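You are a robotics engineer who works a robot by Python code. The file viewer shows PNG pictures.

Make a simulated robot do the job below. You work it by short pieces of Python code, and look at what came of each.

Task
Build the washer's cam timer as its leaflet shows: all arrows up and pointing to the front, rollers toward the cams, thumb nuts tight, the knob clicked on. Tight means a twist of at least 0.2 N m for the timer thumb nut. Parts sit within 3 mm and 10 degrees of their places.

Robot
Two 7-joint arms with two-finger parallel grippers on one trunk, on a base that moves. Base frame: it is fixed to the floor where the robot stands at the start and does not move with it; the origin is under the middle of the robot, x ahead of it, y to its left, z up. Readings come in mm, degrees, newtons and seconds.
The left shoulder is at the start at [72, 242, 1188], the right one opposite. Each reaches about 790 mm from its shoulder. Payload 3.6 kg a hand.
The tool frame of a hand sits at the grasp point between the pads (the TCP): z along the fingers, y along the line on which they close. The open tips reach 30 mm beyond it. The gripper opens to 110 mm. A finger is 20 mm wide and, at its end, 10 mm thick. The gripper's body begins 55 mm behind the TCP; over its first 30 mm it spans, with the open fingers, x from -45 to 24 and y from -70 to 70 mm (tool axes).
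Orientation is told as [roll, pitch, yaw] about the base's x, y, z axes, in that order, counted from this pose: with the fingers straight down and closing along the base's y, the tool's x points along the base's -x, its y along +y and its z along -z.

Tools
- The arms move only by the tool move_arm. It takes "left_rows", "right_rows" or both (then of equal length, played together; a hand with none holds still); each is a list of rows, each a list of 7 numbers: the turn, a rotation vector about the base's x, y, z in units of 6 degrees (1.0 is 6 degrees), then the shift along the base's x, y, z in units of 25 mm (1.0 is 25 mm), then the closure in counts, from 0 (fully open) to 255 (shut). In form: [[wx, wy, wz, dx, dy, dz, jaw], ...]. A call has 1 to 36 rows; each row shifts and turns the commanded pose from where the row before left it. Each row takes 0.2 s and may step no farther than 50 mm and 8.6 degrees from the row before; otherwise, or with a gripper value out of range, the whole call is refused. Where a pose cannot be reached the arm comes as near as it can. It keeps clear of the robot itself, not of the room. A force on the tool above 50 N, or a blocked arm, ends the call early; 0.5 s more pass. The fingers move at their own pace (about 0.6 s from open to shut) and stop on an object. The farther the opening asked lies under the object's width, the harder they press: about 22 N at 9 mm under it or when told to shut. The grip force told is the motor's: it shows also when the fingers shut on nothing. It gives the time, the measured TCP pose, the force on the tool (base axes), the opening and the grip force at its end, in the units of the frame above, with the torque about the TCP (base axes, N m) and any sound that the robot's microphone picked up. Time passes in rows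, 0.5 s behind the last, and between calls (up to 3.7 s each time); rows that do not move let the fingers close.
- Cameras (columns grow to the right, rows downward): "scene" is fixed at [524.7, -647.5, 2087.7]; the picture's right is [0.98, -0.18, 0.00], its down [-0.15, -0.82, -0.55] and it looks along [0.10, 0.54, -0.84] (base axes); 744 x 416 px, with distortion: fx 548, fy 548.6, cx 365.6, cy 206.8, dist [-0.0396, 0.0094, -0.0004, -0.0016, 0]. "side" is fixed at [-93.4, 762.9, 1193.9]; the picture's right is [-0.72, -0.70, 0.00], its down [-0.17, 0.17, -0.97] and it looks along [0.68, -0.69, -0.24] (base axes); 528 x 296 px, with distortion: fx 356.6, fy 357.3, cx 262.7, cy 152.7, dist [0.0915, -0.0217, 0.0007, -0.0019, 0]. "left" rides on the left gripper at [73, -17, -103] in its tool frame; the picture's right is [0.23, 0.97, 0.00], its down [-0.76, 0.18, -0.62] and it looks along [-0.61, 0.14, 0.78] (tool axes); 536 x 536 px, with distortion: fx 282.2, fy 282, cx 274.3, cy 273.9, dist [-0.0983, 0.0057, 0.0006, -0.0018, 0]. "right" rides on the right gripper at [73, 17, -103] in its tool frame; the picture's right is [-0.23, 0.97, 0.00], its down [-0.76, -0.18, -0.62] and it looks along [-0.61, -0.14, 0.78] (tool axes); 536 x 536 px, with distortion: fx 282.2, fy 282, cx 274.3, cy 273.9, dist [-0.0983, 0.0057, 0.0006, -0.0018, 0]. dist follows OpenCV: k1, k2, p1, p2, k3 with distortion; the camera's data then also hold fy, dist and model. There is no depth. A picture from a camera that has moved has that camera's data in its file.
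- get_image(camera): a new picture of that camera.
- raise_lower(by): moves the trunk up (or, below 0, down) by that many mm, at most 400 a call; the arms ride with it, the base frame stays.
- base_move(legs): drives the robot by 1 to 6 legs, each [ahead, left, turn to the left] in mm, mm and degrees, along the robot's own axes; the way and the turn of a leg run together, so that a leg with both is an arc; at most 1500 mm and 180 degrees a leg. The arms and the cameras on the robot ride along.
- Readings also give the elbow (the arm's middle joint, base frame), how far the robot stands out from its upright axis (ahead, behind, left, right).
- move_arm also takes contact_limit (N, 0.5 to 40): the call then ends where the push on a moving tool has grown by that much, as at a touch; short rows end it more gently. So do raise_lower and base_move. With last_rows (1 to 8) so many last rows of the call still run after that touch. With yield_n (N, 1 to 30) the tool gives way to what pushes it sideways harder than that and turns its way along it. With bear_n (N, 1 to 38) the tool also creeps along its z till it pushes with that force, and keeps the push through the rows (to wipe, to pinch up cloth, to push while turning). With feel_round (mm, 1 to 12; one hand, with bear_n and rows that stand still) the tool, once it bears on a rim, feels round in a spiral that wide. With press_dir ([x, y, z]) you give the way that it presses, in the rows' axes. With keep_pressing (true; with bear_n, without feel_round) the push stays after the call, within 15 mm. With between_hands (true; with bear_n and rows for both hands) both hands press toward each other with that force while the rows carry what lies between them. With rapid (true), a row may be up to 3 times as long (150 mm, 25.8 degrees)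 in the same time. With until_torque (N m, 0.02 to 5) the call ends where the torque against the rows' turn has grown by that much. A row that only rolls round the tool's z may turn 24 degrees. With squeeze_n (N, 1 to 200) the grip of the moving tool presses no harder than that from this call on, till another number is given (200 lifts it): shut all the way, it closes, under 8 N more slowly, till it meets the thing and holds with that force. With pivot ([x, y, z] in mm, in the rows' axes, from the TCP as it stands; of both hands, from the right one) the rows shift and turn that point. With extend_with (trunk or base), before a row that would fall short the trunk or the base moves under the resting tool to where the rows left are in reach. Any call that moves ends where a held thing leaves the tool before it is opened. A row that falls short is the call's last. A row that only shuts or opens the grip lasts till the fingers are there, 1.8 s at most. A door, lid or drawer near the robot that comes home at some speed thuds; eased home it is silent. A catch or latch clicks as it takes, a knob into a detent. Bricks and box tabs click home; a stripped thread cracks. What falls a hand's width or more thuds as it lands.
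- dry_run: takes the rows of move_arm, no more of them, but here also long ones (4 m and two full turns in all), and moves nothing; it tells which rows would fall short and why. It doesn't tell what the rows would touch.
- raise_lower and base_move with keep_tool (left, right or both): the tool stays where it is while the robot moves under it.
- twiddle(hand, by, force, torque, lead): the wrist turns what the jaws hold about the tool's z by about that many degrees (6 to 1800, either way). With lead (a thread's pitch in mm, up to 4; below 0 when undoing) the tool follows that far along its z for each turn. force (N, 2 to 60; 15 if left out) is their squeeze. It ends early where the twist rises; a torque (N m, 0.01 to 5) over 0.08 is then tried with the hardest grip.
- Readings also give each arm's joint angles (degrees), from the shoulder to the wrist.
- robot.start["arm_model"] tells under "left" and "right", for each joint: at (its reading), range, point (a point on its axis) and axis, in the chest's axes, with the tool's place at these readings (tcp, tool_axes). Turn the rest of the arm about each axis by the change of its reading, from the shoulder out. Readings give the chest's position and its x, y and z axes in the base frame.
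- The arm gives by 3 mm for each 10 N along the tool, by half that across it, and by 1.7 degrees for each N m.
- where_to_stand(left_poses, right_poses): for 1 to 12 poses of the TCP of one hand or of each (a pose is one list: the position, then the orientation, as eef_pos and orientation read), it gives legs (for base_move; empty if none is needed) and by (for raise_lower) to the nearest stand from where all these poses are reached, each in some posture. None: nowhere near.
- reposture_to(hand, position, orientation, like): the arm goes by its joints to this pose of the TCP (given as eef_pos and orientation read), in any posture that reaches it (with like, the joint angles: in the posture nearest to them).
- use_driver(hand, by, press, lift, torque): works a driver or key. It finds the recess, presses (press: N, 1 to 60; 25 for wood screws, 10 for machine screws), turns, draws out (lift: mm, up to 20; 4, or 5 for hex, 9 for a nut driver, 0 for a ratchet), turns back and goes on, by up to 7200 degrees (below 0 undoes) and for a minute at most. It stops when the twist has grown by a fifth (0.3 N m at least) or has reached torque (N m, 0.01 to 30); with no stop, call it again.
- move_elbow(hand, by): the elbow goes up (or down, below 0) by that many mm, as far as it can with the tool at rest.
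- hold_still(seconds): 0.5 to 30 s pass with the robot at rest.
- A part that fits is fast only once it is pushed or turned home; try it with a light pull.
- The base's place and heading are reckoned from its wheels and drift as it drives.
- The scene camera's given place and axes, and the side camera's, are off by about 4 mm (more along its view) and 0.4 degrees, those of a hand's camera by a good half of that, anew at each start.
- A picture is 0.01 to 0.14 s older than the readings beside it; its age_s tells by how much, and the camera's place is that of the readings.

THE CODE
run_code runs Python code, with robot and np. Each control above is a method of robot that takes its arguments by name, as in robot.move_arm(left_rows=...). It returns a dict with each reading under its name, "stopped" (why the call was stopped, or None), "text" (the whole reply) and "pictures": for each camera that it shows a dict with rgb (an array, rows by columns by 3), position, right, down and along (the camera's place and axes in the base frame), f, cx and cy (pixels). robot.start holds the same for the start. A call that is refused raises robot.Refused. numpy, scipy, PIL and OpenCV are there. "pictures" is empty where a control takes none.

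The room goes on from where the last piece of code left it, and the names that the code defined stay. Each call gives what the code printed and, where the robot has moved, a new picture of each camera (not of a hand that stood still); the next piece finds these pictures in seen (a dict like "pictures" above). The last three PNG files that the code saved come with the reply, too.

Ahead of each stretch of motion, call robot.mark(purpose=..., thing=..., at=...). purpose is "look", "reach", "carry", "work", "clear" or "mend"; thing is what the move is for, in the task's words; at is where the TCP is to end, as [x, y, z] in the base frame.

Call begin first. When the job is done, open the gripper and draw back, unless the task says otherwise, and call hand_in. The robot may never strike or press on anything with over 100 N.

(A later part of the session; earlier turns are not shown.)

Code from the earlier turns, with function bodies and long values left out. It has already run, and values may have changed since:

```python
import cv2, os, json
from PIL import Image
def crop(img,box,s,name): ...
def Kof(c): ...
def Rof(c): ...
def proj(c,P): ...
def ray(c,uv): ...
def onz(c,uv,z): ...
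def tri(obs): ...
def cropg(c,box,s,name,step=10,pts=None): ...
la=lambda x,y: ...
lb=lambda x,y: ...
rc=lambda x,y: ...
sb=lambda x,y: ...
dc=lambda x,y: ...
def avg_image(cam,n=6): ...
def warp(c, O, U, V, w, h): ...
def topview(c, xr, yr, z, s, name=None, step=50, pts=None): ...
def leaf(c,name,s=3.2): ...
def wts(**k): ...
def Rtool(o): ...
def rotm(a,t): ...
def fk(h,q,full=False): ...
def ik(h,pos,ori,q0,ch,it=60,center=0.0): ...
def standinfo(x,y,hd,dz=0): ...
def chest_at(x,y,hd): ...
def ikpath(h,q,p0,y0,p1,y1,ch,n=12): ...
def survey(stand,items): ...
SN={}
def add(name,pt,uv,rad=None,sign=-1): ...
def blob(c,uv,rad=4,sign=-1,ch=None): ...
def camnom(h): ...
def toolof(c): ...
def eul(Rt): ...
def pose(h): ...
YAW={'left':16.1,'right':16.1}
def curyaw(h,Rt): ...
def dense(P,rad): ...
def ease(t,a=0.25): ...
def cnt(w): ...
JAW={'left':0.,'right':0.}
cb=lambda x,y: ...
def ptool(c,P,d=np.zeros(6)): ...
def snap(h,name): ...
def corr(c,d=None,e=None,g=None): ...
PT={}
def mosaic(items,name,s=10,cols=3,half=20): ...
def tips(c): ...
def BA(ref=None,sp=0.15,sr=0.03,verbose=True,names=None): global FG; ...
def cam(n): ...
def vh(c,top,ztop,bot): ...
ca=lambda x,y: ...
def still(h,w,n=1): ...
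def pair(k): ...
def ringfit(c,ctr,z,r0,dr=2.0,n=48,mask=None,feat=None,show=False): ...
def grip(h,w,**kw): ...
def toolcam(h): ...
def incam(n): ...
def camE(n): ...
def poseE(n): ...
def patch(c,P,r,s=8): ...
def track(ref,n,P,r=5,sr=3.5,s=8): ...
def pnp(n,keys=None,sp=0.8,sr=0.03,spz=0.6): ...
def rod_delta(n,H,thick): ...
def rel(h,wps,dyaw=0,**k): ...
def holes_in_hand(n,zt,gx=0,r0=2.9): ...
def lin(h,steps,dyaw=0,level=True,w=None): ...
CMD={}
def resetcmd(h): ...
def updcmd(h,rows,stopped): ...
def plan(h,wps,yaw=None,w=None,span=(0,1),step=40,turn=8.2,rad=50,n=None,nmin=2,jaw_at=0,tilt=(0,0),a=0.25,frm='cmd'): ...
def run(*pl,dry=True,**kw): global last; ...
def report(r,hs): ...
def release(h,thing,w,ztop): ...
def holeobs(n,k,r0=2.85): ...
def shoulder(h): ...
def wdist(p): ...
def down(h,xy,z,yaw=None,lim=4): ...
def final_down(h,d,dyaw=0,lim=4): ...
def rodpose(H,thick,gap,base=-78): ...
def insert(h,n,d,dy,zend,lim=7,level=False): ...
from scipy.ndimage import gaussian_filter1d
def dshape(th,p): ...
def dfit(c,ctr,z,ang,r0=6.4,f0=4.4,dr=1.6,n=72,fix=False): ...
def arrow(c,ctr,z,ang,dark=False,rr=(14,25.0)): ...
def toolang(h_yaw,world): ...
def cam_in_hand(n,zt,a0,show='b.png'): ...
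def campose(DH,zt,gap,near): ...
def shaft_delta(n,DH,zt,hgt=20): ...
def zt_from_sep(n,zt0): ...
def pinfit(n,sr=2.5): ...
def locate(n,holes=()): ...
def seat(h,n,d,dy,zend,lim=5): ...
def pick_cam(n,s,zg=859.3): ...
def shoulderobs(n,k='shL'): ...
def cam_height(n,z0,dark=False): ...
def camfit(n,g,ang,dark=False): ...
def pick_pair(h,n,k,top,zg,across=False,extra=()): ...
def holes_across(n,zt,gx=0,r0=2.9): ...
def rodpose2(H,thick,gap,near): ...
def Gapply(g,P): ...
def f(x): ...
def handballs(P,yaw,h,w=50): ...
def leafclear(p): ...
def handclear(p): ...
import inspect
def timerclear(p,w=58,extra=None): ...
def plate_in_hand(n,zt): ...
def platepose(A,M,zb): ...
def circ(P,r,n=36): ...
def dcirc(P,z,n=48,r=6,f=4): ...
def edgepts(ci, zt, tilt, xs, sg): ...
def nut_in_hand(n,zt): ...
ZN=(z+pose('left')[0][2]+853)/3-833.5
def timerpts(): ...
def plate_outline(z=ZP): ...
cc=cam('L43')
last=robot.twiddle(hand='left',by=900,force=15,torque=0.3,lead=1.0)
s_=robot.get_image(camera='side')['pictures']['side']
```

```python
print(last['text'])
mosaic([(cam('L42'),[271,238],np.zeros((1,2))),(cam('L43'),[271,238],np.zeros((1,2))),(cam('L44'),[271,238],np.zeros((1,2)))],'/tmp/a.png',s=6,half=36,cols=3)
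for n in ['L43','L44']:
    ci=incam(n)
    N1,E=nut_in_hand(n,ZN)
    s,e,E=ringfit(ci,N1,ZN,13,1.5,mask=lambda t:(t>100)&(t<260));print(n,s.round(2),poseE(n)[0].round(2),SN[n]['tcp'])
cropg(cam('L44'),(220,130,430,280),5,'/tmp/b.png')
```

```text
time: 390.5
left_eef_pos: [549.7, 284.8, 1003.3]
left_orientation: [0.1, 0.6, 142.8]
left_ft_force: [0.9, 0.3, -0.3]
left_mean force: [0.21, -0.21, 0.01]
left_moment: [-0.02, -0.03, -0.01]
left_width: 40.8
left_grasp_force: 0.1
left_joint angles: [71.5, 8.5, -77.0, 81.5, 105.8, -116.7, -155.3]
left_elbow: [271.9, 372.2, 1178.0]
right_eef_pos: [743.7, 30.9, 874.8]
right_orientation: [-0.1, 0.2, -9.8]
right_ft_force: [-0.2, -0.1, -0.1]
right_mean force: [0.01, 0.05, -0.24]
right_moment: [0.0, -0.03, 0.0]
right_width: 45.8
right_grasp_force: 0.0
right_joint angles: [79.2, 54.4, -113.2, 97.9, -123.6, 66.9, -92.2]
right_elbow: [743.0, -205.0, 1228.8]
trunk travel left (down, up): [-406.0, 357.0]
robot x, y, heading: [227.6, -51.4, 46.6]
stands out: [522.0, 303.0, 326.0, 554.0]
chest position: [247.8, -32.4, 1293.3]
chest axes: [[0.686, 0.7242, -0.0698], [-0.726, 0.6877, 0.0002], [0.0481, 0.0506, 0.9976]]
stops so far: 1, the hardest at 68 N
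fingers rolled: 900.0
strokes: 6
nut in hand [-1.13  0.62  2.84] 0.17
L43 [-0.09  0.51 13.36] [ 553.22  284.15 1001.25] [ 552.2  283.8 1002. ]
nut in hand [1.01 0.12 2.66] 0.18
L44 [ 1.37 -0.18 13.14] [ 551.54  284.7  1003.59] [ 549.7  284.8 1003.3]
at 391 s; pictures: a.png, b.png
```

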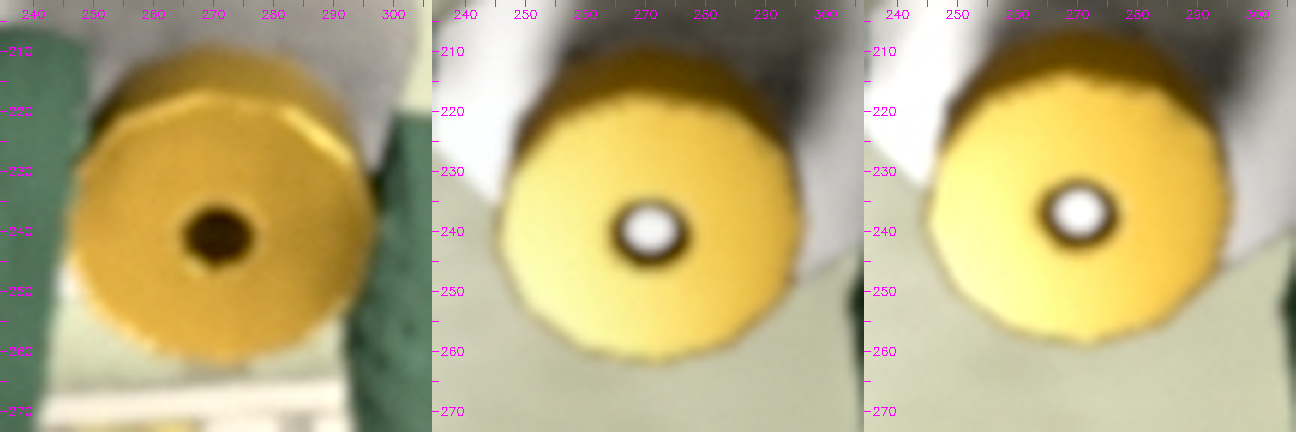

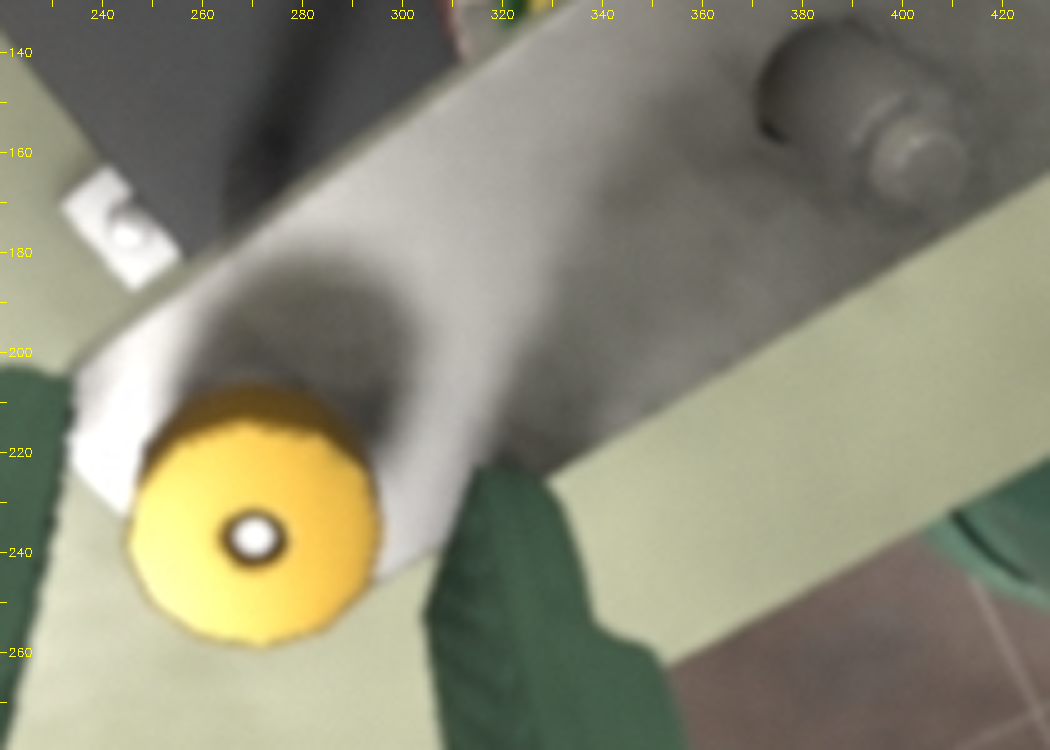

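```python
YAW['left']=curyaw('left',pose('left')[1]);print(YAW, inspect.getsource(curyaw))
JAW['left']=cnt(41)
robot.mark(purpose='work',thing='thumb nut',at=[552.1,284.5,1001.5])
rows=[[0,0,22.5/6,0,0,-0.4/25,cnt(41)] for _ in range(4)]
print(robot.dry_run(left_rows=rows)['text'])
run(dict(h='left',rows=rows),dry=False)
snap('left','L45');N1,E=nut_in_hand('L45',pose('left')[0][2]-982)
```

```text
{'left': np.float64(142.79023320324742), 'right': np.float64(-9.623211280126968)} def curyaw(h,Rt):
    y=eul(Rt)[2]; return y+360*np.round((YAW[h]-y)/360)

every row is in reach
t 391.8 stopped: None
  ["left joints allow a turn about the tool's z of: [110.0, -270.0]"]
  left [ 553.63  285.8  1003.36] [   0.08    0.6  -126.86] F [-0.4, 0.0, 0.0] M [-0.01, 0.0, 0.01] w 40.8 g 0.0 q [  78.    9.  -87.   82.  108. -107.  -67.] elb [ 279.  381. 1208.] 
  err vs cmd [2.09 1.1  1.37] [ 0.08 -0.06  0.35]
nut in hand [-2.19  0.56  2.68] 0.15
at 392 s; pictures: scene, left, side
```

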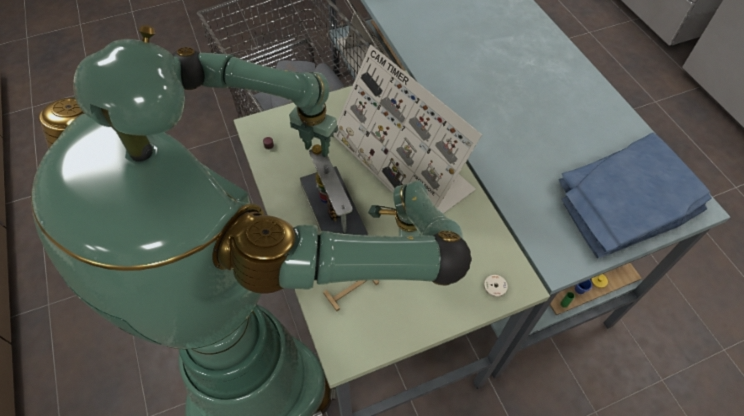

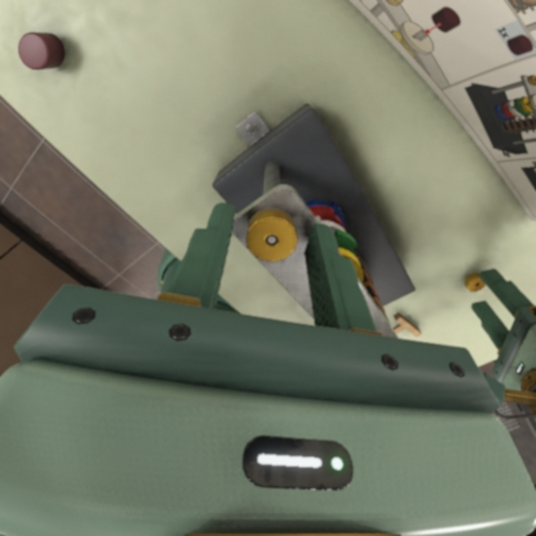

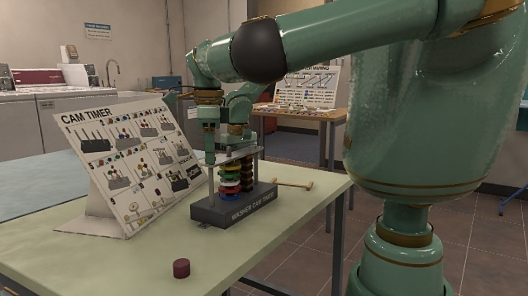

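```python
run(dict(h='left',rows=[[0,0,0,-1.0/25,-1.4/25,-1.0/25,cnt(41)],[0,0,0,0,0,0,255]]),dry=False,squeeze_n=200)
M0=np.array(last['left_moment'])
run(dict(h='left',rows=[[0,0,-2/6,0,0,0,255]]*20),dry=False,until_torque=0.3)
print(last['text'][-600:])
snap('left','L46')
```

```text
t 392.4 stopped: None
  ["left joints allow a turn about the tool's z of: [110.0, -270.0]"]
  left [ 550.6   283.74 1001.26] [  -0.06    0.49 -126.95] F [0.1, 0.1, 0.6] M [0.02, 0.01, 0.04] w 25.6 g 22.2 q [  78.    9.  -87.   82.  108. -107.  -67.] elb [ 277.  378. 1210.] 
  err vs cmd [-0.98 -0.11 -0.42] [0.04 0.15 0.09]
t 397.9 stopped: None
  ["left joints allow a turn about the tool's z of: [70.0, -310.0]"]
  left [ 549.86  284.52 1002.47] [  -0.49    0.23 -166.52] F [-2.1, 1.3, 1.3] M [0.02, 0.02, 0.22] w 25.7 g 22.3 q [  75.    9.  -83.   82.  107. -112. -105.] elb [ 274.  380. 1197.] 
  err vs cmd [-1.72  0.66  0.79] [0.48 0.44 0.52]
ientation: [-0.2, 0.2, -9.8]
right_ft_force: [0.0, 0.1, 0.1]
right_moment: [0.0, 0.01, 0.01]
right_width: 45.8
right_grasp_force: 0.1
right_joint angles: [79.2, 54.4, -113.2, 97.9, -123.6, 66.9, -92.2]
right_elbow: [743.0, -205.0, 1228.8]
left joints allow a turn about the tool's z of: [70.0, -310.0]
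trunk travel left (down, up): [-406.0, 357.0]
robot x, y, heading: [227.6, -51.4, 46.5]
stands out: [557.0, 303.0, 325.0, 554.0]
chest position: [247.6, -32.2, 1293.3]
chest axes: [[0.6861, 0.7242, -0.0698], [-0.7259, 0.6878, -0.0001], [0.0479, 0.0507, 0.9976]]
stops so far: 1, the hardest at 68 N
at 398 s; pictures: scene, left, side
```

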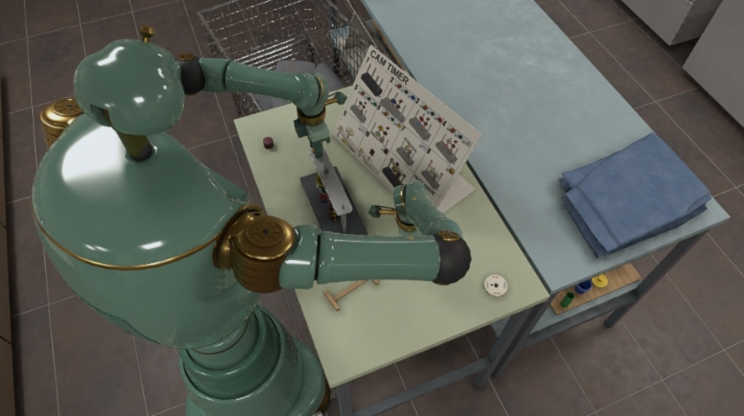

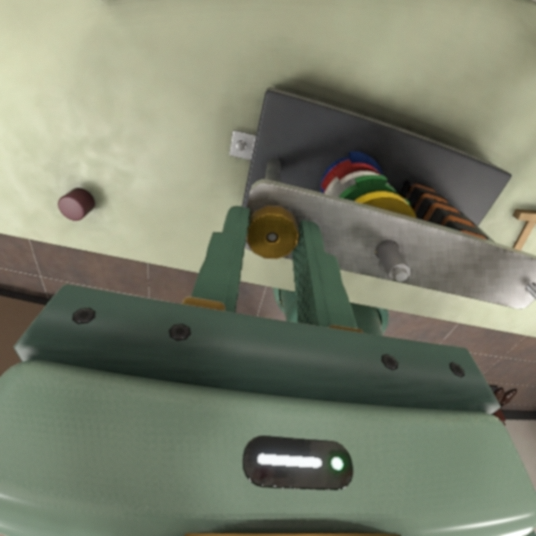

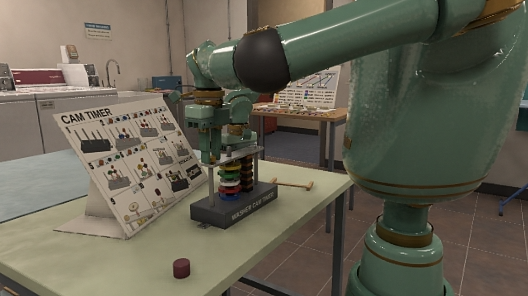

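```python
def nutphase(n,z=None):
    c=cam(n);P=PT['studL'] if SN[n]['h']=='left' else PT['postR'];z=982 if z is None else z
    ci=incam(n);zt=poseE(n)[0][2]-z
    g_=onz(ci,blob(ci,proj(ci,[0,0,zt])[0],8),zt);s,e,E=ringfit(ci,g_,zt,3.0,1.5)
    im=warp(ci,[s[0]+18,s[1]-18,zt],[0,1/12,0],[-1/12,0,0],432,432)
    return im
ims=[nutphase(n) for n in ['L42','L43','L44','L45','L46']]
ims=[cv2.normalize(i,None,0,255,cv2.NORM_MINMAX) for i in ims]
Image.fromarray(np.vstack([np.hstack(ims[:3]),np.hstack(ims[3:]+[ims[0]*0])])).save('/tmp/a.png')
for i in range(1): 
    r=robot.hold_still(seconds=0.5);print(r['left_moment'],r['left_ft_force'],r['left_width'])
```

```text
[0.11, 0.04, 0.15] [-0.6, 2.2, 1.8] 25.7
at 398 s; pictures: scene, side, a.png
```

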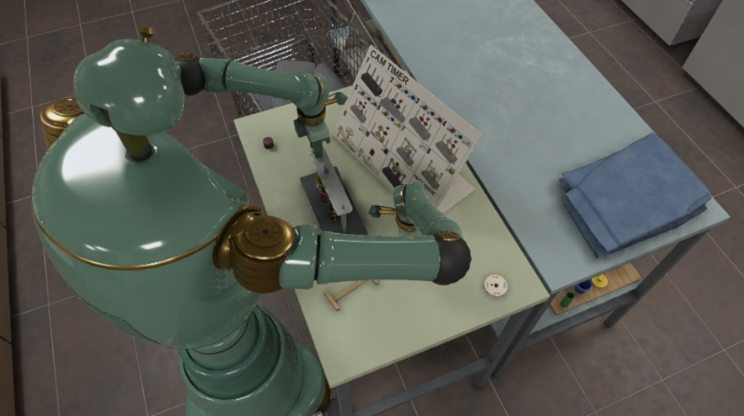

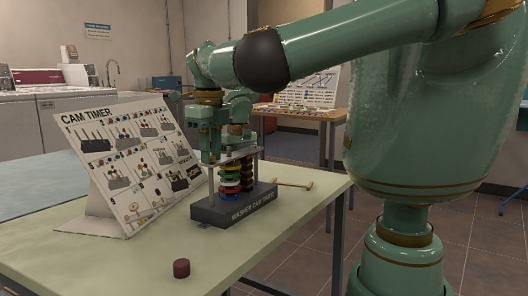

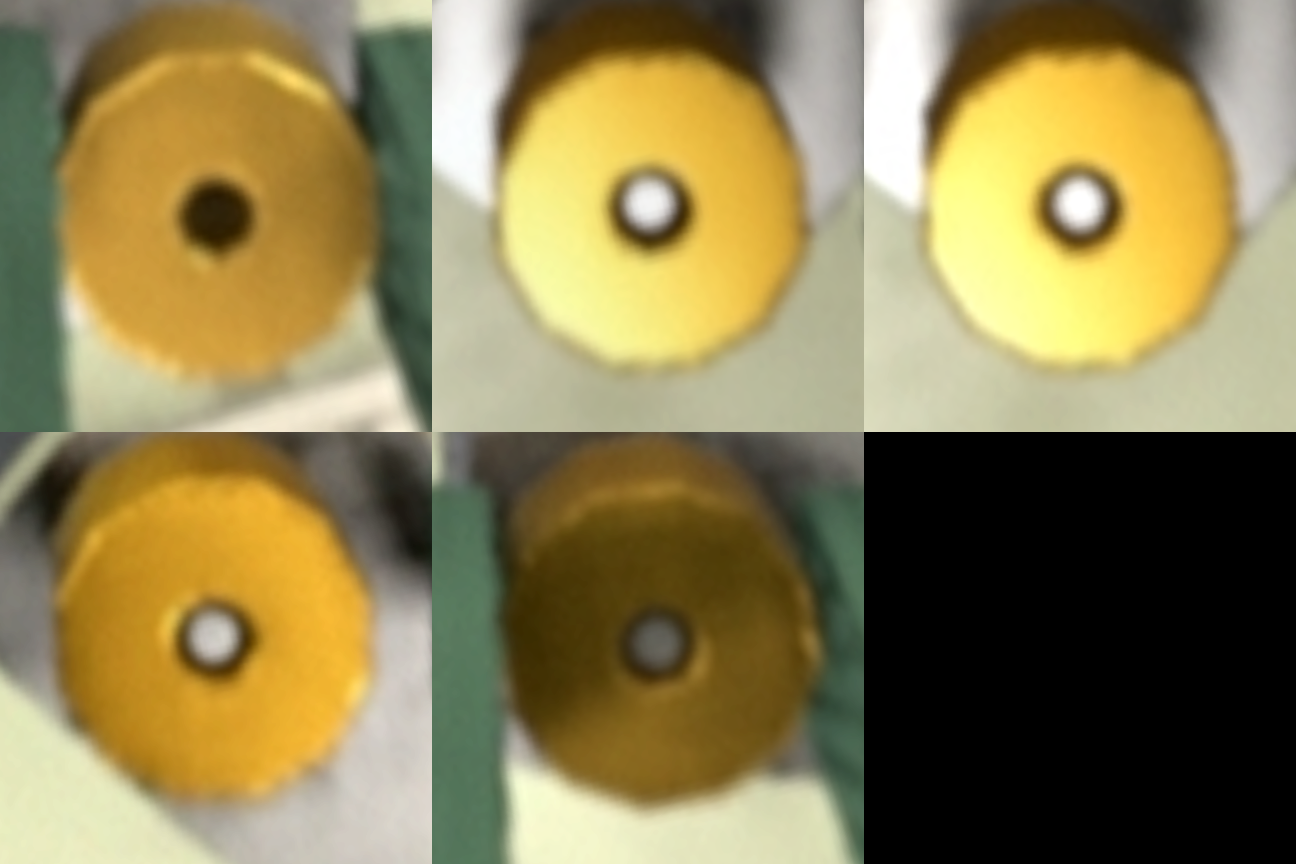

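```python
robot.mark(purpose='work',thing='thumb nut',at=[552.1,284.5,1000.5])
run(dict(h='left',rows=[[0,0,0,0,0,0,cnt(32)],[0,0,0,0.3/25,0.5/25,-1.2/25,cnt(32)],[0,0,0,0,0,0,255]]),dry=False)
snap('left','L47')
run(dict(h='left',rows=[[0,0,-1.5/6,0,0,0,255]]*12),dry=False,until_torque=0.24)
snap('left','L48')
ims=[cv2.normalize(nutphase(n),None,0,255,cv2.NORM_MINMAX) for n in ['L46','L47','L48']]
Image.fromarray(np.hstack(ims)).save('/tmp/a.png')
```

```text
t 399.2 stopped: None
  ["left joints allow a turn about the tool's z of: [70.0, -310.0]"]
  left [ 550.58  284.41 1000.21] [  -0.24    0.65 -167.1 ] F [-1.6, 2.1, 2.2] M [0.14, -0.01, 0.03] w 25.7 g 22.1 q [  75.    9.  -82.   82.  106. -111. -106.] elb [ 273.  378. 1193.] 
  err vs cmd [-0.73 -0.16 -0.53] [ 0.17 -0.17 -0.23]
t 402.3 stopped: None
  ["left joints allow a turn about the tool's z of: [50.0, -330.0]"]
  left [ 551.89  284.64 1001.61] [ -0.33   0.31 175.1 ] F [1.6, 2.8, 1.3] M [0.03, -0.02, 0.13] w 25.5 g 21.6 q [  74.    9.  -81.   82.  106. -113. -124.] elb [ 272.  373. 1186.] 
  err vs cmd [0.58 0.07 0.87] [ 0.22  0.11 -0.03]
at 402 s; pictures: scene, left, side, a.png
```

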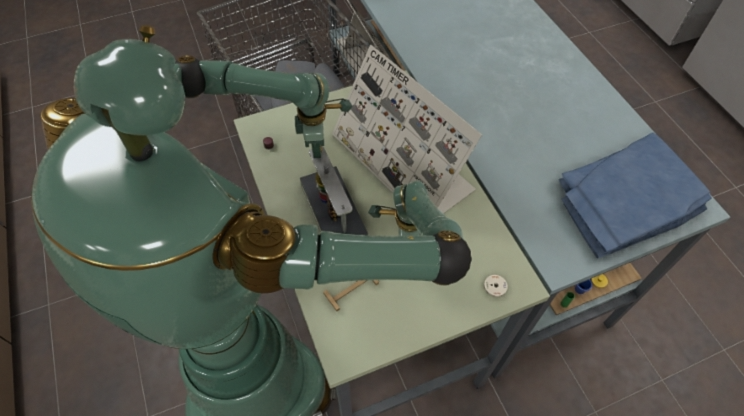

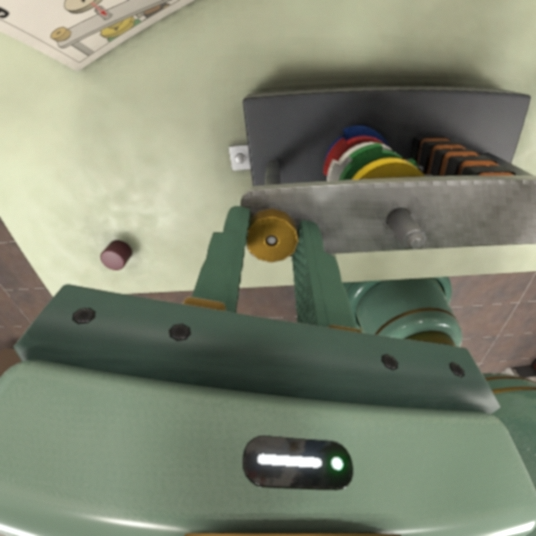

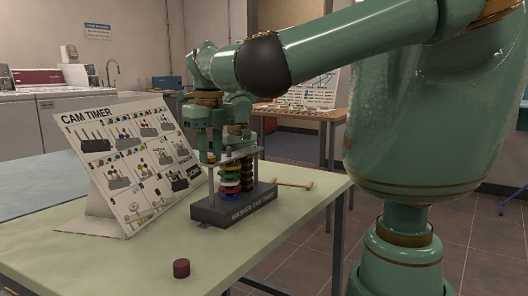

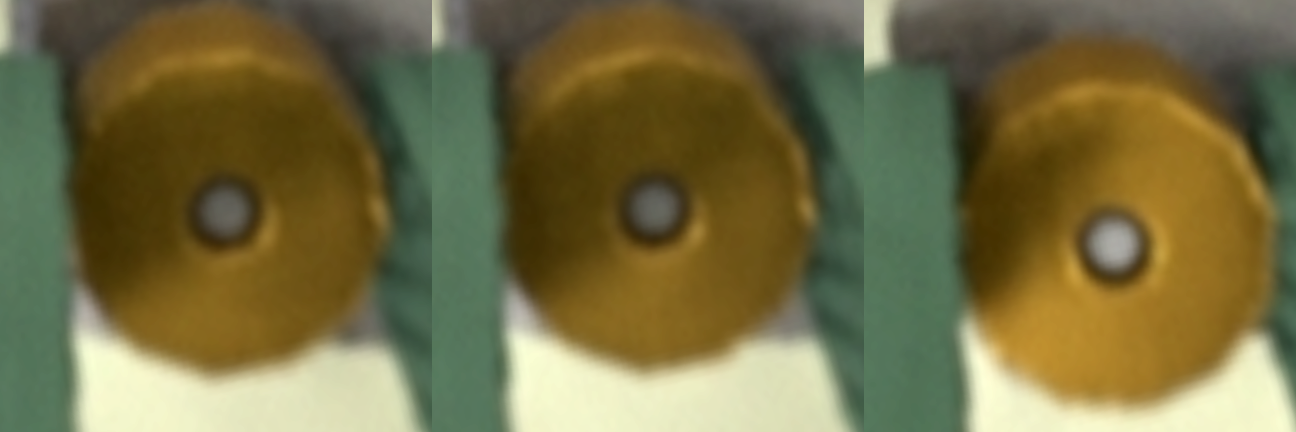

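```python
run(dict(h='left',rows=[[0,0,0,0,0,0,cnt(32)],[0,0,0,0.4/25,0.7/25,-0.6/25,cnt(32)],[0,0,0,0,0,0,255]]),dry=False)
snap('left','L49')
run(dict(h='left',rows=[[0,0,-2.5/6,0,0,0,255]]*12),dry=False,until_torque=0.22)
snap('left','L50')
ims=[cv2.normalize(nutphase(n),None,0,255,cv2.NORM_MINMAX) for n in ['L48','L49','L50']]
Image.fromarray(np.hstack(ims)).save('/tmp/a.png')
```

```text
t 403.7 stopped: None
  ["left joints allow a turn about the tool's z of: [50.0, -330.0]"]
  left [550.73 285.74 999.64] [ -0.21   0.23 175.1 ] F [-0.6, 2.2, 0.4] M [-0.07, 0.0, -0.02] w 25.5 g 22.0 q [  74.    9.  -81.   81.  106. -113. -124.] elb [ 275.  375. 1184.] 
  err vs cmd [-1.12  0.45 -0.71] [ 0.06  0.17 -0.03]
t 404.6 stopped: stopped in row 3 (left hand): the torque grew by the amount asked; the commanded pose is now the measured one
  ["left joints allow a turn about the tool's z of: [50.0, -330.0]"]
  left [552.38 284.83 999.56] [ -0.19   0.23 172.22] F [0.4, 3.0, 0.3] M [-0.06, 0.01, -0.15] w 25.4 g 21.7 q [  74.    9.  -81.   81.  106. -113. -127.] elb [ 276.  375. 1188.]
at 405 s; pictures: scene, left, side, a.png
```

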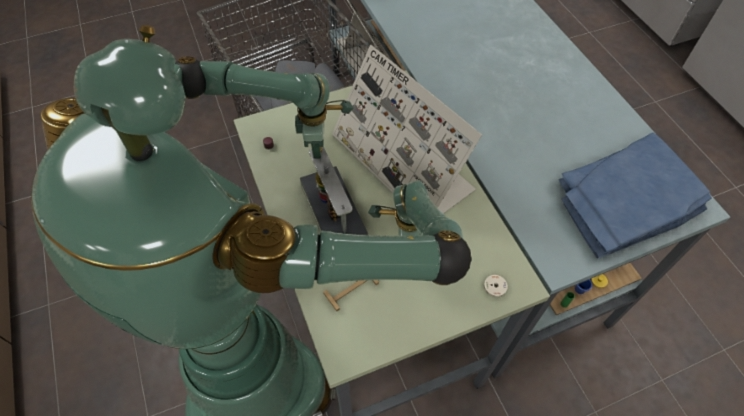

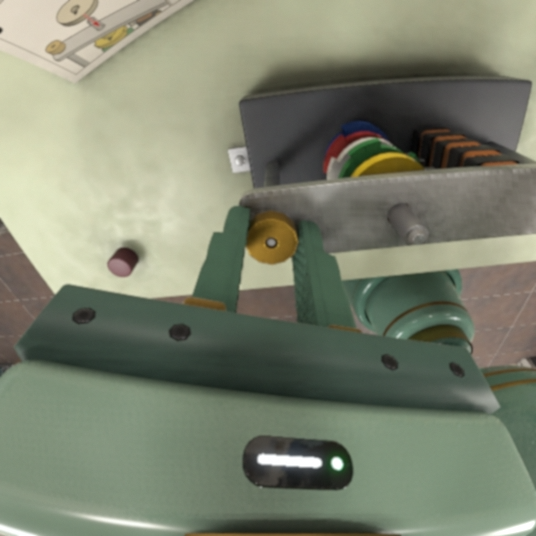

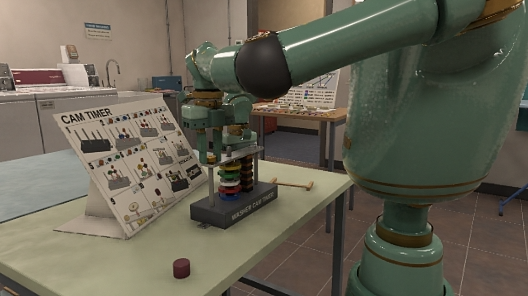

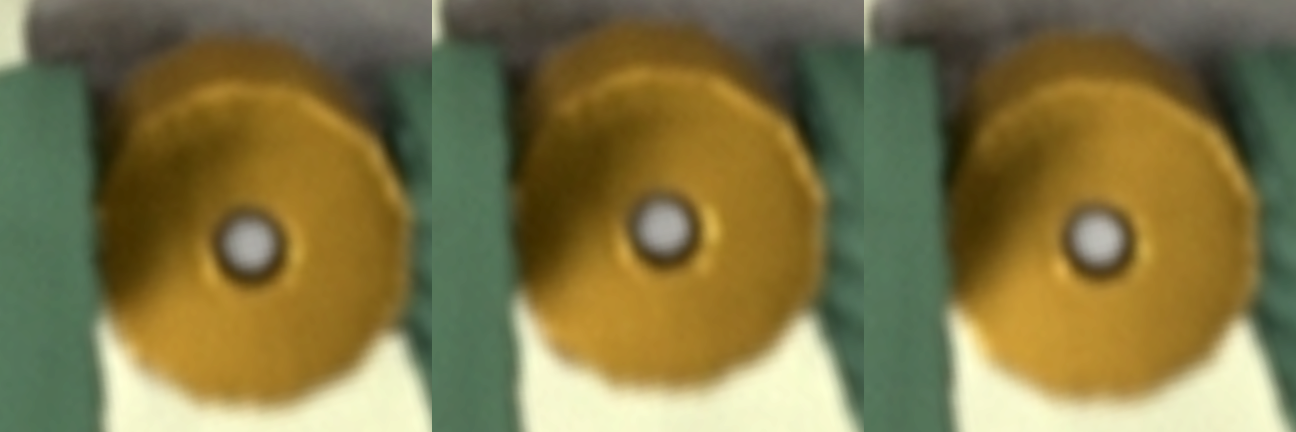

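```python
run(dict(h='left',rows=[[0,0,-a/6,0,0,0,255] for a in (14,11,5,2,1,0.6)]),dry=False)
snap('left','L51')
def phase(n):
    ci=incam(n);zt=poseE(n)[0][2]-982
    P0=np.array([-0.5,0,zt]);s,e,E=ringfit(ci,P0,zt,13.1,2.0,mask=lambda t:(t>60)&(t<300))
    th=np.radians(np.r_[np.arange(110,251,1.0)]);rs=np.arange(11.5,15,0.03)
    P=np.stack([s[0]+np.outer(np.cos(th),rs),s[1]+np.outer(np.sin(th),rs),np.full((len(th),len(rs)),zt)],-1)
    uv=proj(ci,P.reshape(-1,3)).reshape(len(th),len(rs),2).astype(np.float32)
    v=cv2.remap(ci['rgb'].astype(np.float32),uv[...,0],uv[...,1],cv2.INTER_CUBIC)[...,2]
    gq=np.clip(gaussian_filter1d(v,8,axis=1,order=1),0,None)**4;r=(gq*rs).sum(1)/gq.sum(1)
    Ab=np.c_[np.ones(len(th)),np.cos(th),np.sin(th),np.cos(2*th),np.sin(2*th),np.cos(12*th),np.sin(12*th)]
    k=np.linalg.lstsq(Ab,r,rcond=None)[0];ph=np.degrees(np.arctan2(k[6],k[5]))/12
    yaw=eul(poseE(n)[1])[2]
    return round(ph,1),round((yaw-ph)%30,1),round(np.hypot(k[5],k[6]),3)
for n in ['L42','L43','L44','L45','L46','L47','L48','L49','L50','L51']: print(n,phase(n))
ims=[cv2.normalize(nutphase(n),None,0,255,cv2.NORM_MINMAX) for n in ['L49','L50','L51']]
Image.fromarray(np.hstack(ims)).save('/tmp/a.png')
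```

```text
t 406.0 stopped: None
  ["left joints allow a turn about the tool's z of: [10.0, -360.0]"]
  left [550.87 284.6  999.99] [ -0.27  -0.06 139.89] F [-1.4, 3.2, 1.6] M [0.03, -0.03, 0.3] w 25.6 g 22.3 q [  71.    8.  -78.   81.  105. -116. -158.] elb [ 272.  372. 1179.] 
  err vs cmd [-1.52 -0.22  0.44] [0.24 0.16 1.27]
L42 (np.float64(7.7), np.float64(5.3), np.float64(0.068))
L43 (np.float64(-13.7), np.float64(5.8), np.float64(0.11))
L44 (np.float64(14.0), np.float64(8.7), np.float64(0.124))
L45 (np.float64(-9.7), np.float64(2.9), np.float64(0.078))
L46 (np.float64(8.0), np.float64(5.5), np.float64(0.027))
L47 (np.float64(11.7), np.float64(1.2), np.float64(0.083))
L48 (np.float64(-12.5), np.float64(7.6), np.float64(0.108))
L49 (np.float64(-14.9), np.float64(10.0), np.float64(0.13))
L50 (np.float64(13.6), np.float64(8.6), np.float64(0.148))
code131:10: RuntimeWarning: invalid value encountered in divide
  gq=np.clip(gaussian_filter1d(v,8,axis=1,order=1),0,None)**4;r=(gq*rs).sum(1)/gq.sum(1)
L51 (np.float64(nan), np.float64(nan), np.float64(nan))
at 406 s; pictures: scene, left, side, a.png
```

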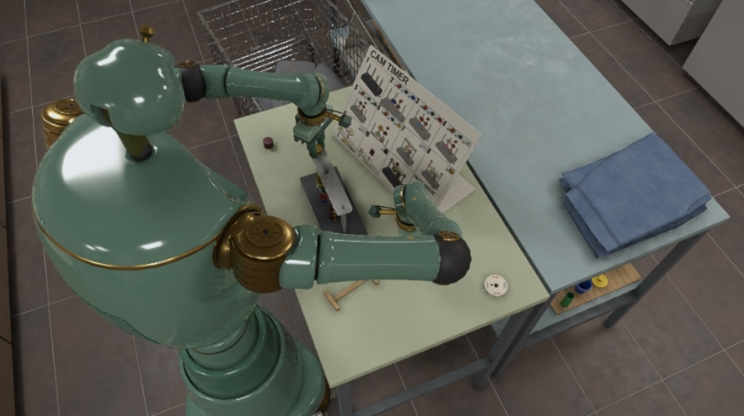

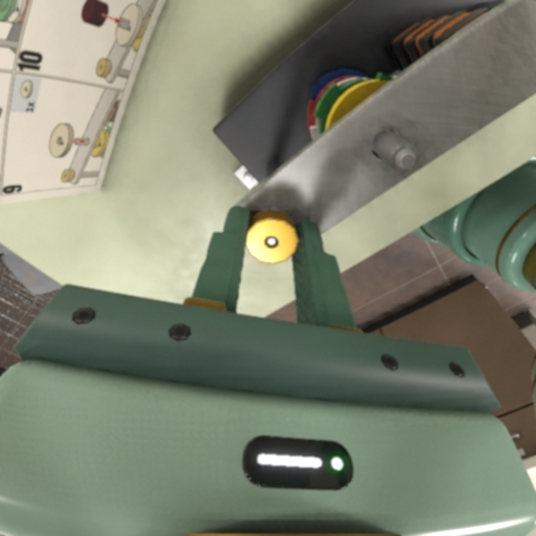

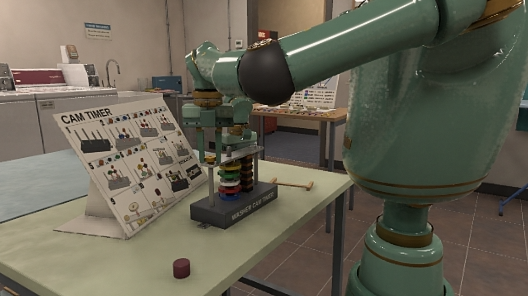

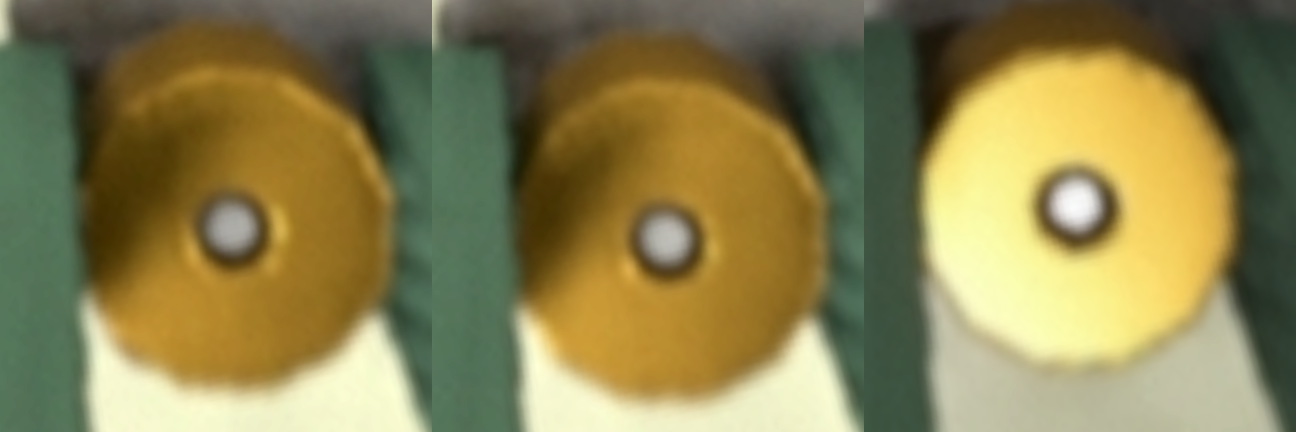

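```python
def knobfeat(v): return -(v[...,0]-v[...,1])
res={}
for z in (843,844.5,846,847.5,849):
    o=[]
    for n in ['L36','L37','L39']:
        cc=camE(n);g_=onz(cc,{'L36':[120,85],'L37':[120,83],'L39':[84,92]}[n],z)
        s,e,E=ringfit(cc,g_,z,14,2.0,n=72);o.append(s);res[n]=E
    print(z,np.round(o,2).tolist())
mosaic([(cam('L37'),[125,85],res['L37']),(cam('L39'),[92,90],res['L39'])],'/tmp/a.png',s=5,half=56,cols=2)
s_=robot.get_image(camera='side')['pictures']['side']
cropg(s_,(165,250,200,285),24,'/tmp/b.png',step=5)
```

```text
843 [[415.46, 456.27, 14.47], [414.85, 455.13, 14.56], [413.77, 456.49, 14.59]]
844.5 [[416.16, 456.49, 14.33], [415.52, 455.35, 14.38], [414.69, 456.79, 14.42]]
846 [[416.85, 456.75, 14.17], [416.26, 455.59, 14.27], [415.56, 457.08, 14.22]]
847.5 [[417.54, 456.99, 14.02], [416.96, 455.82, 14.12], [416.45, 457.37, 14.03]]
849 [[418.25, 457.22, 13.88], [417.63, 456.04, 13.95], [417.35, 457.66, 13.83]]
at 406 s; pictures: a.png, b.png
```

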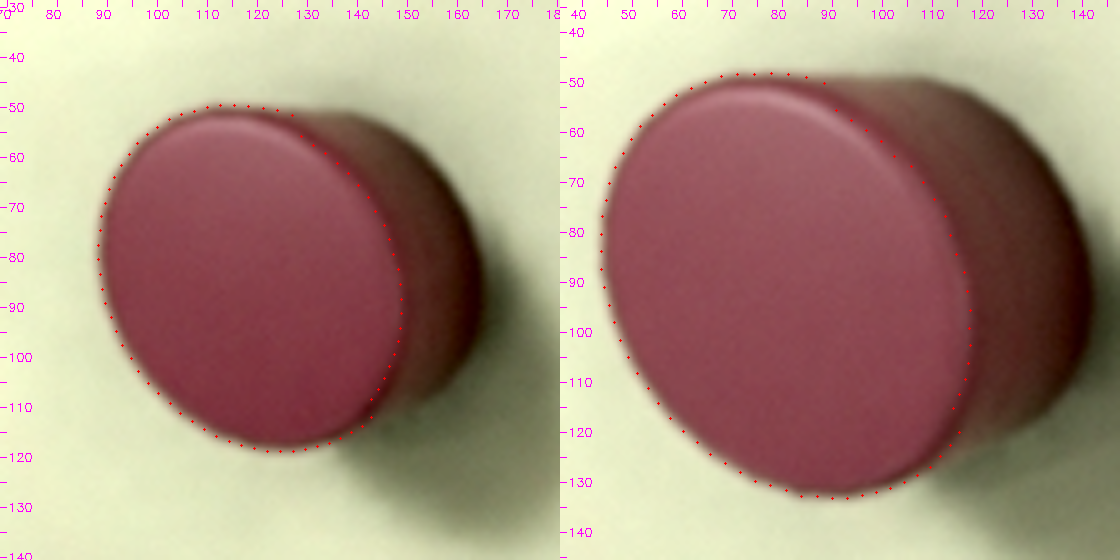

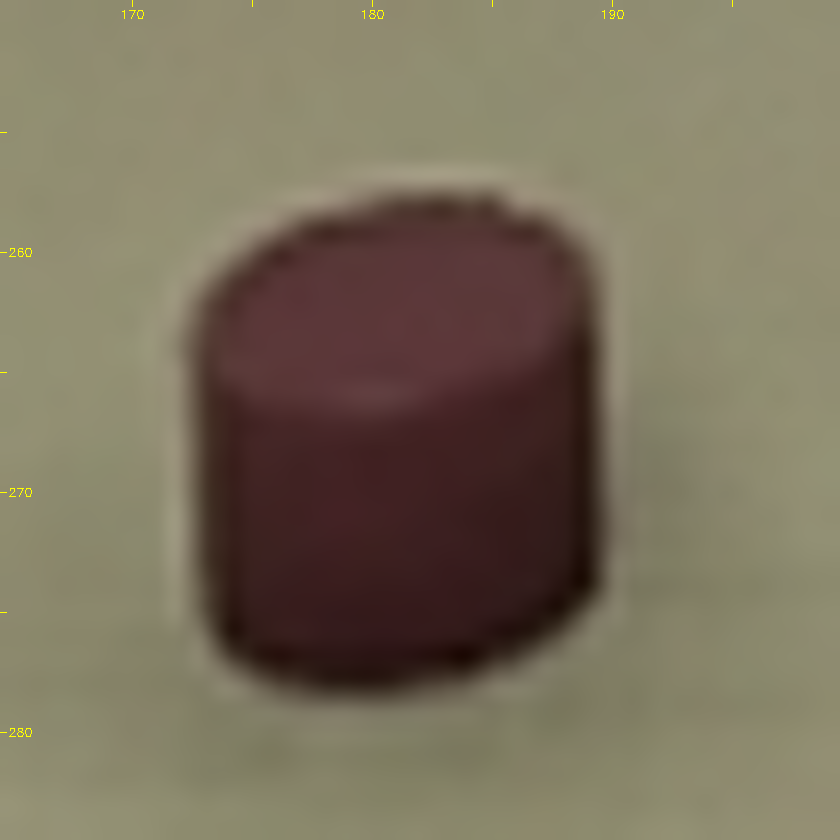

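```python
PT['knob']=np.array([416.8,456.6,846.5])
YAW['left']=-220.0;resetcmd('left');p0=CMD['left'][0]
JAW['left']=cnt(46)
p=plan('left',[[p0[0],p0[1],1042],[490,365,1020],[420,453,940],[416.8,456.6,886]],yaw=-125,rad=45,span=(0.15,0.95),step=42)
print(p['n'],wdist(p),leafclear(p),handclear(p),timerclear(p,46))
print(np.c_[p['P'],p['Y']].round(0))
p['rows']=still('left',46)+p['rows']
robot.mark(purpose='clear',thing='thumb nut',at=[416.8,456.6,886])
run(p)
snap('left','L52')
# right nut
snap('right','R52');cc=cam('R52')
g_=onz(cc,blob(cc,proj(cc,PT['nutR'])[0],6),833.7);s,e,E=ringfit(cc,g_,833.7,3.0,1.5);pt,Rt=poseE('R52');print(s,pt)
cropg(cc,(240,180,310,250),12,'/tmp/a.png',pts=E,step=5)
```

```text
18 (466, 501) 162 169 (array([  2,   4,  11,  23,  32,  37,  39,  46,  56,  69,  84,  98, 103, 109, 115, 118, 121, 122, 122]), 2)
[[ 551.  285. 1000. -220.]
 [ 551.  285. 1003. -220.]
 [ 551.  285. 1010. -220.]
 [ 550.  286. 1023. -220.]
 [ 541.  297. 1034. -217.]
 [ 528.  315. 1034. -211.]
 [ 514.  333. 1029. -203.]
 [ 501.  351. 1022. -195.]
 [ 487.  368. 1013. -187.]
 [ 475.  384. 1002. -180.]
 [ 463.  399.  989. -172.]
 [ 451.  414.  976. -164.]
 [ 439.  429.  962. -156.]
 [ 429.  442.  946. -148.]
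 [ 422.  451.  926. -141.]
 [ 418.  455.  909. -133.]
 [ 417.  456.  896. -127.]
 [ 417.  456.  889. -125.]
 [ 417.  457.  886. -125.]]
t 410.3 stopped: None
  ["left joints allow a turn about the tool's z of: [70.0, -270.0]"]
  left [417.9  456.75 885.39] [   0.11    0.03 -126.07] F [0.2, -0.1, 0.2] M [0.0, 0.01, 0.01] w 45.5 g 0.0 q [  61.   34.  -78.   79.   92.  -93. -100.] elb [ 137.  420. 1145.] 
  err vs cmd [ 1.1   0.15 -0.61] [-0.03 -0.11 -1.07]
[743.01083493  30.58594606   2.99161179] [744.57274264  30.77754194 873.96561789]
at 410 s; pictures: scene, left, side, a.png
```

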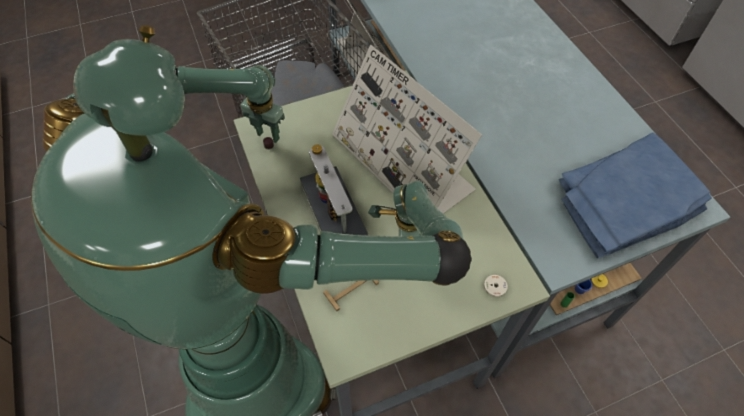

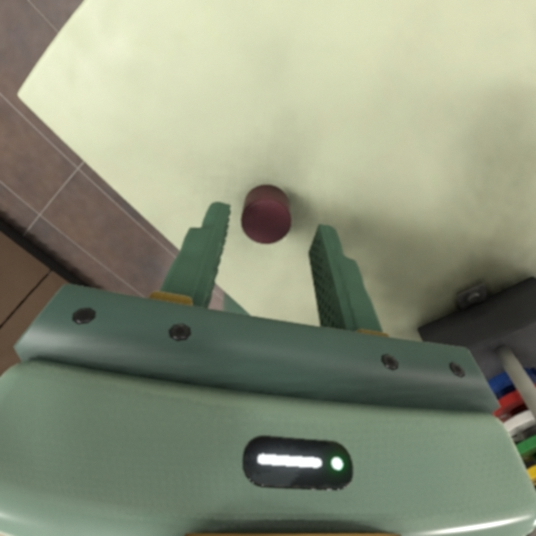

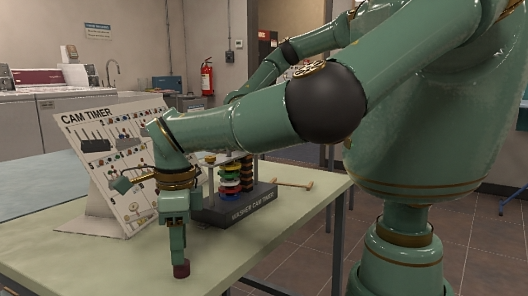

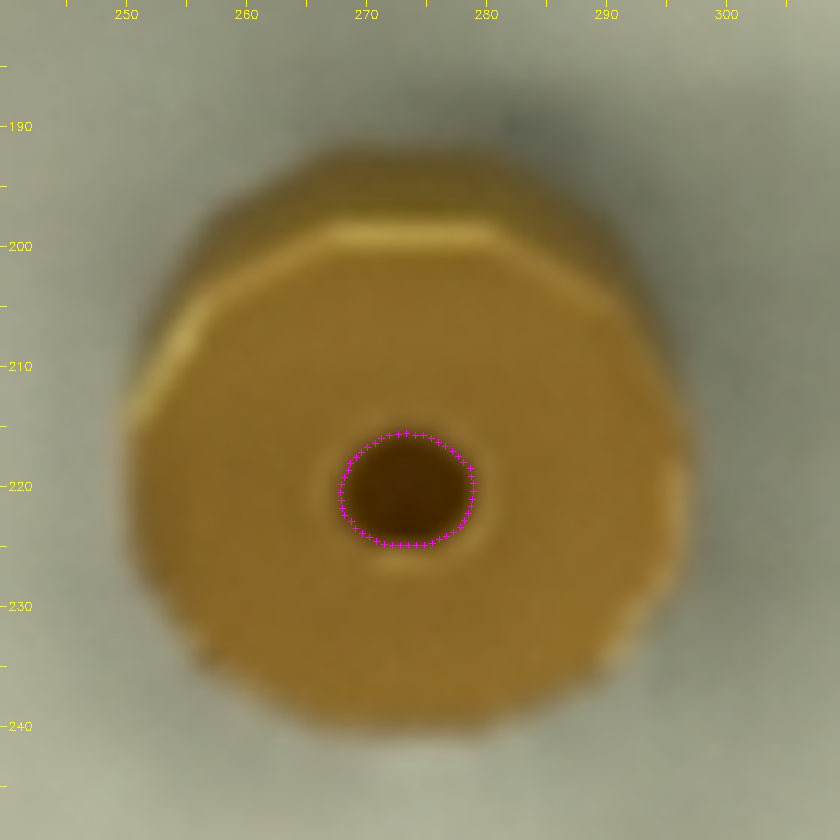

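```python
robot.mark(purpose='reach',thing='thumb nut',at=[float(s[0]),float(s[1]),852.5])
dz=852.5-pt[2];dx,dy_=s[0]-pt[0],s[1]-pt[1]
rows=[[0,0,16.7/4/6,dx/4/25,dy_/4/25,(dz+3)/4/25,JAW['right']] for _ in range(4)]+[[0,0,0,0,0,-2/25,JAW['right']],[0,0,0,0,0,-1/25,JAW['right']]]
run(dict(h='right',rows=rows),dry=False,contact_limit=4)
z=pose('right')[0][2]
assert last['stopped'] is None and 850.5<z<855
grip('right',12)
snap('right','R53')
ZN=(z+pose('right')[0][2]+852.5)/3-833.7
N,E=nut_in_hand('R53',ZN);print(ZN)
cropg(cam('R53'),(210,180,340,300),8,'/tmp/a.png',pts=E)
```

```text
t 411.8 stopped: None
  ["right joints allow a turn about the tool's z of: [310.0, -70.0]"]
  right [742.43  31.48 852.89] [-0.26  0.22  7.04] F [-0.2, -0.2, 0.5] M [0.0, -0.04, -0.01] w 45.8 g 0.0 q [  78.   52. -116.   95. -122.   63. -108.] elb [ 741. -196. 1219.] 
  err vs cmd [ 0.12 -0.01  0.48] [-0.25  0.16  0.25]
t 412.4 stopped: None
  ["right joints allow a turn about the tool's z of: [310.0, -70.0]"]
  right [742.92  30.45 852.99] [-0.25  0.23  7.01] F [-0.4, -0.4, 0.5] M [-0.02, -0.01, -0.01] w 25.5 g 21.7 q [  78.   52. -116.   95. -122.   63. -108.] elb [ 741. -196. 1219.] [-0.49, 0.08, 0.1]
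  err vs cmd [ 0.58 -1.04  0.47] [-0.19  0.13  0.16]
nut in hand [-0.18  0.03  3.1 ] 0.07
19.093617331040264
at 412 s; pictures: scene, right, side, a.png
```

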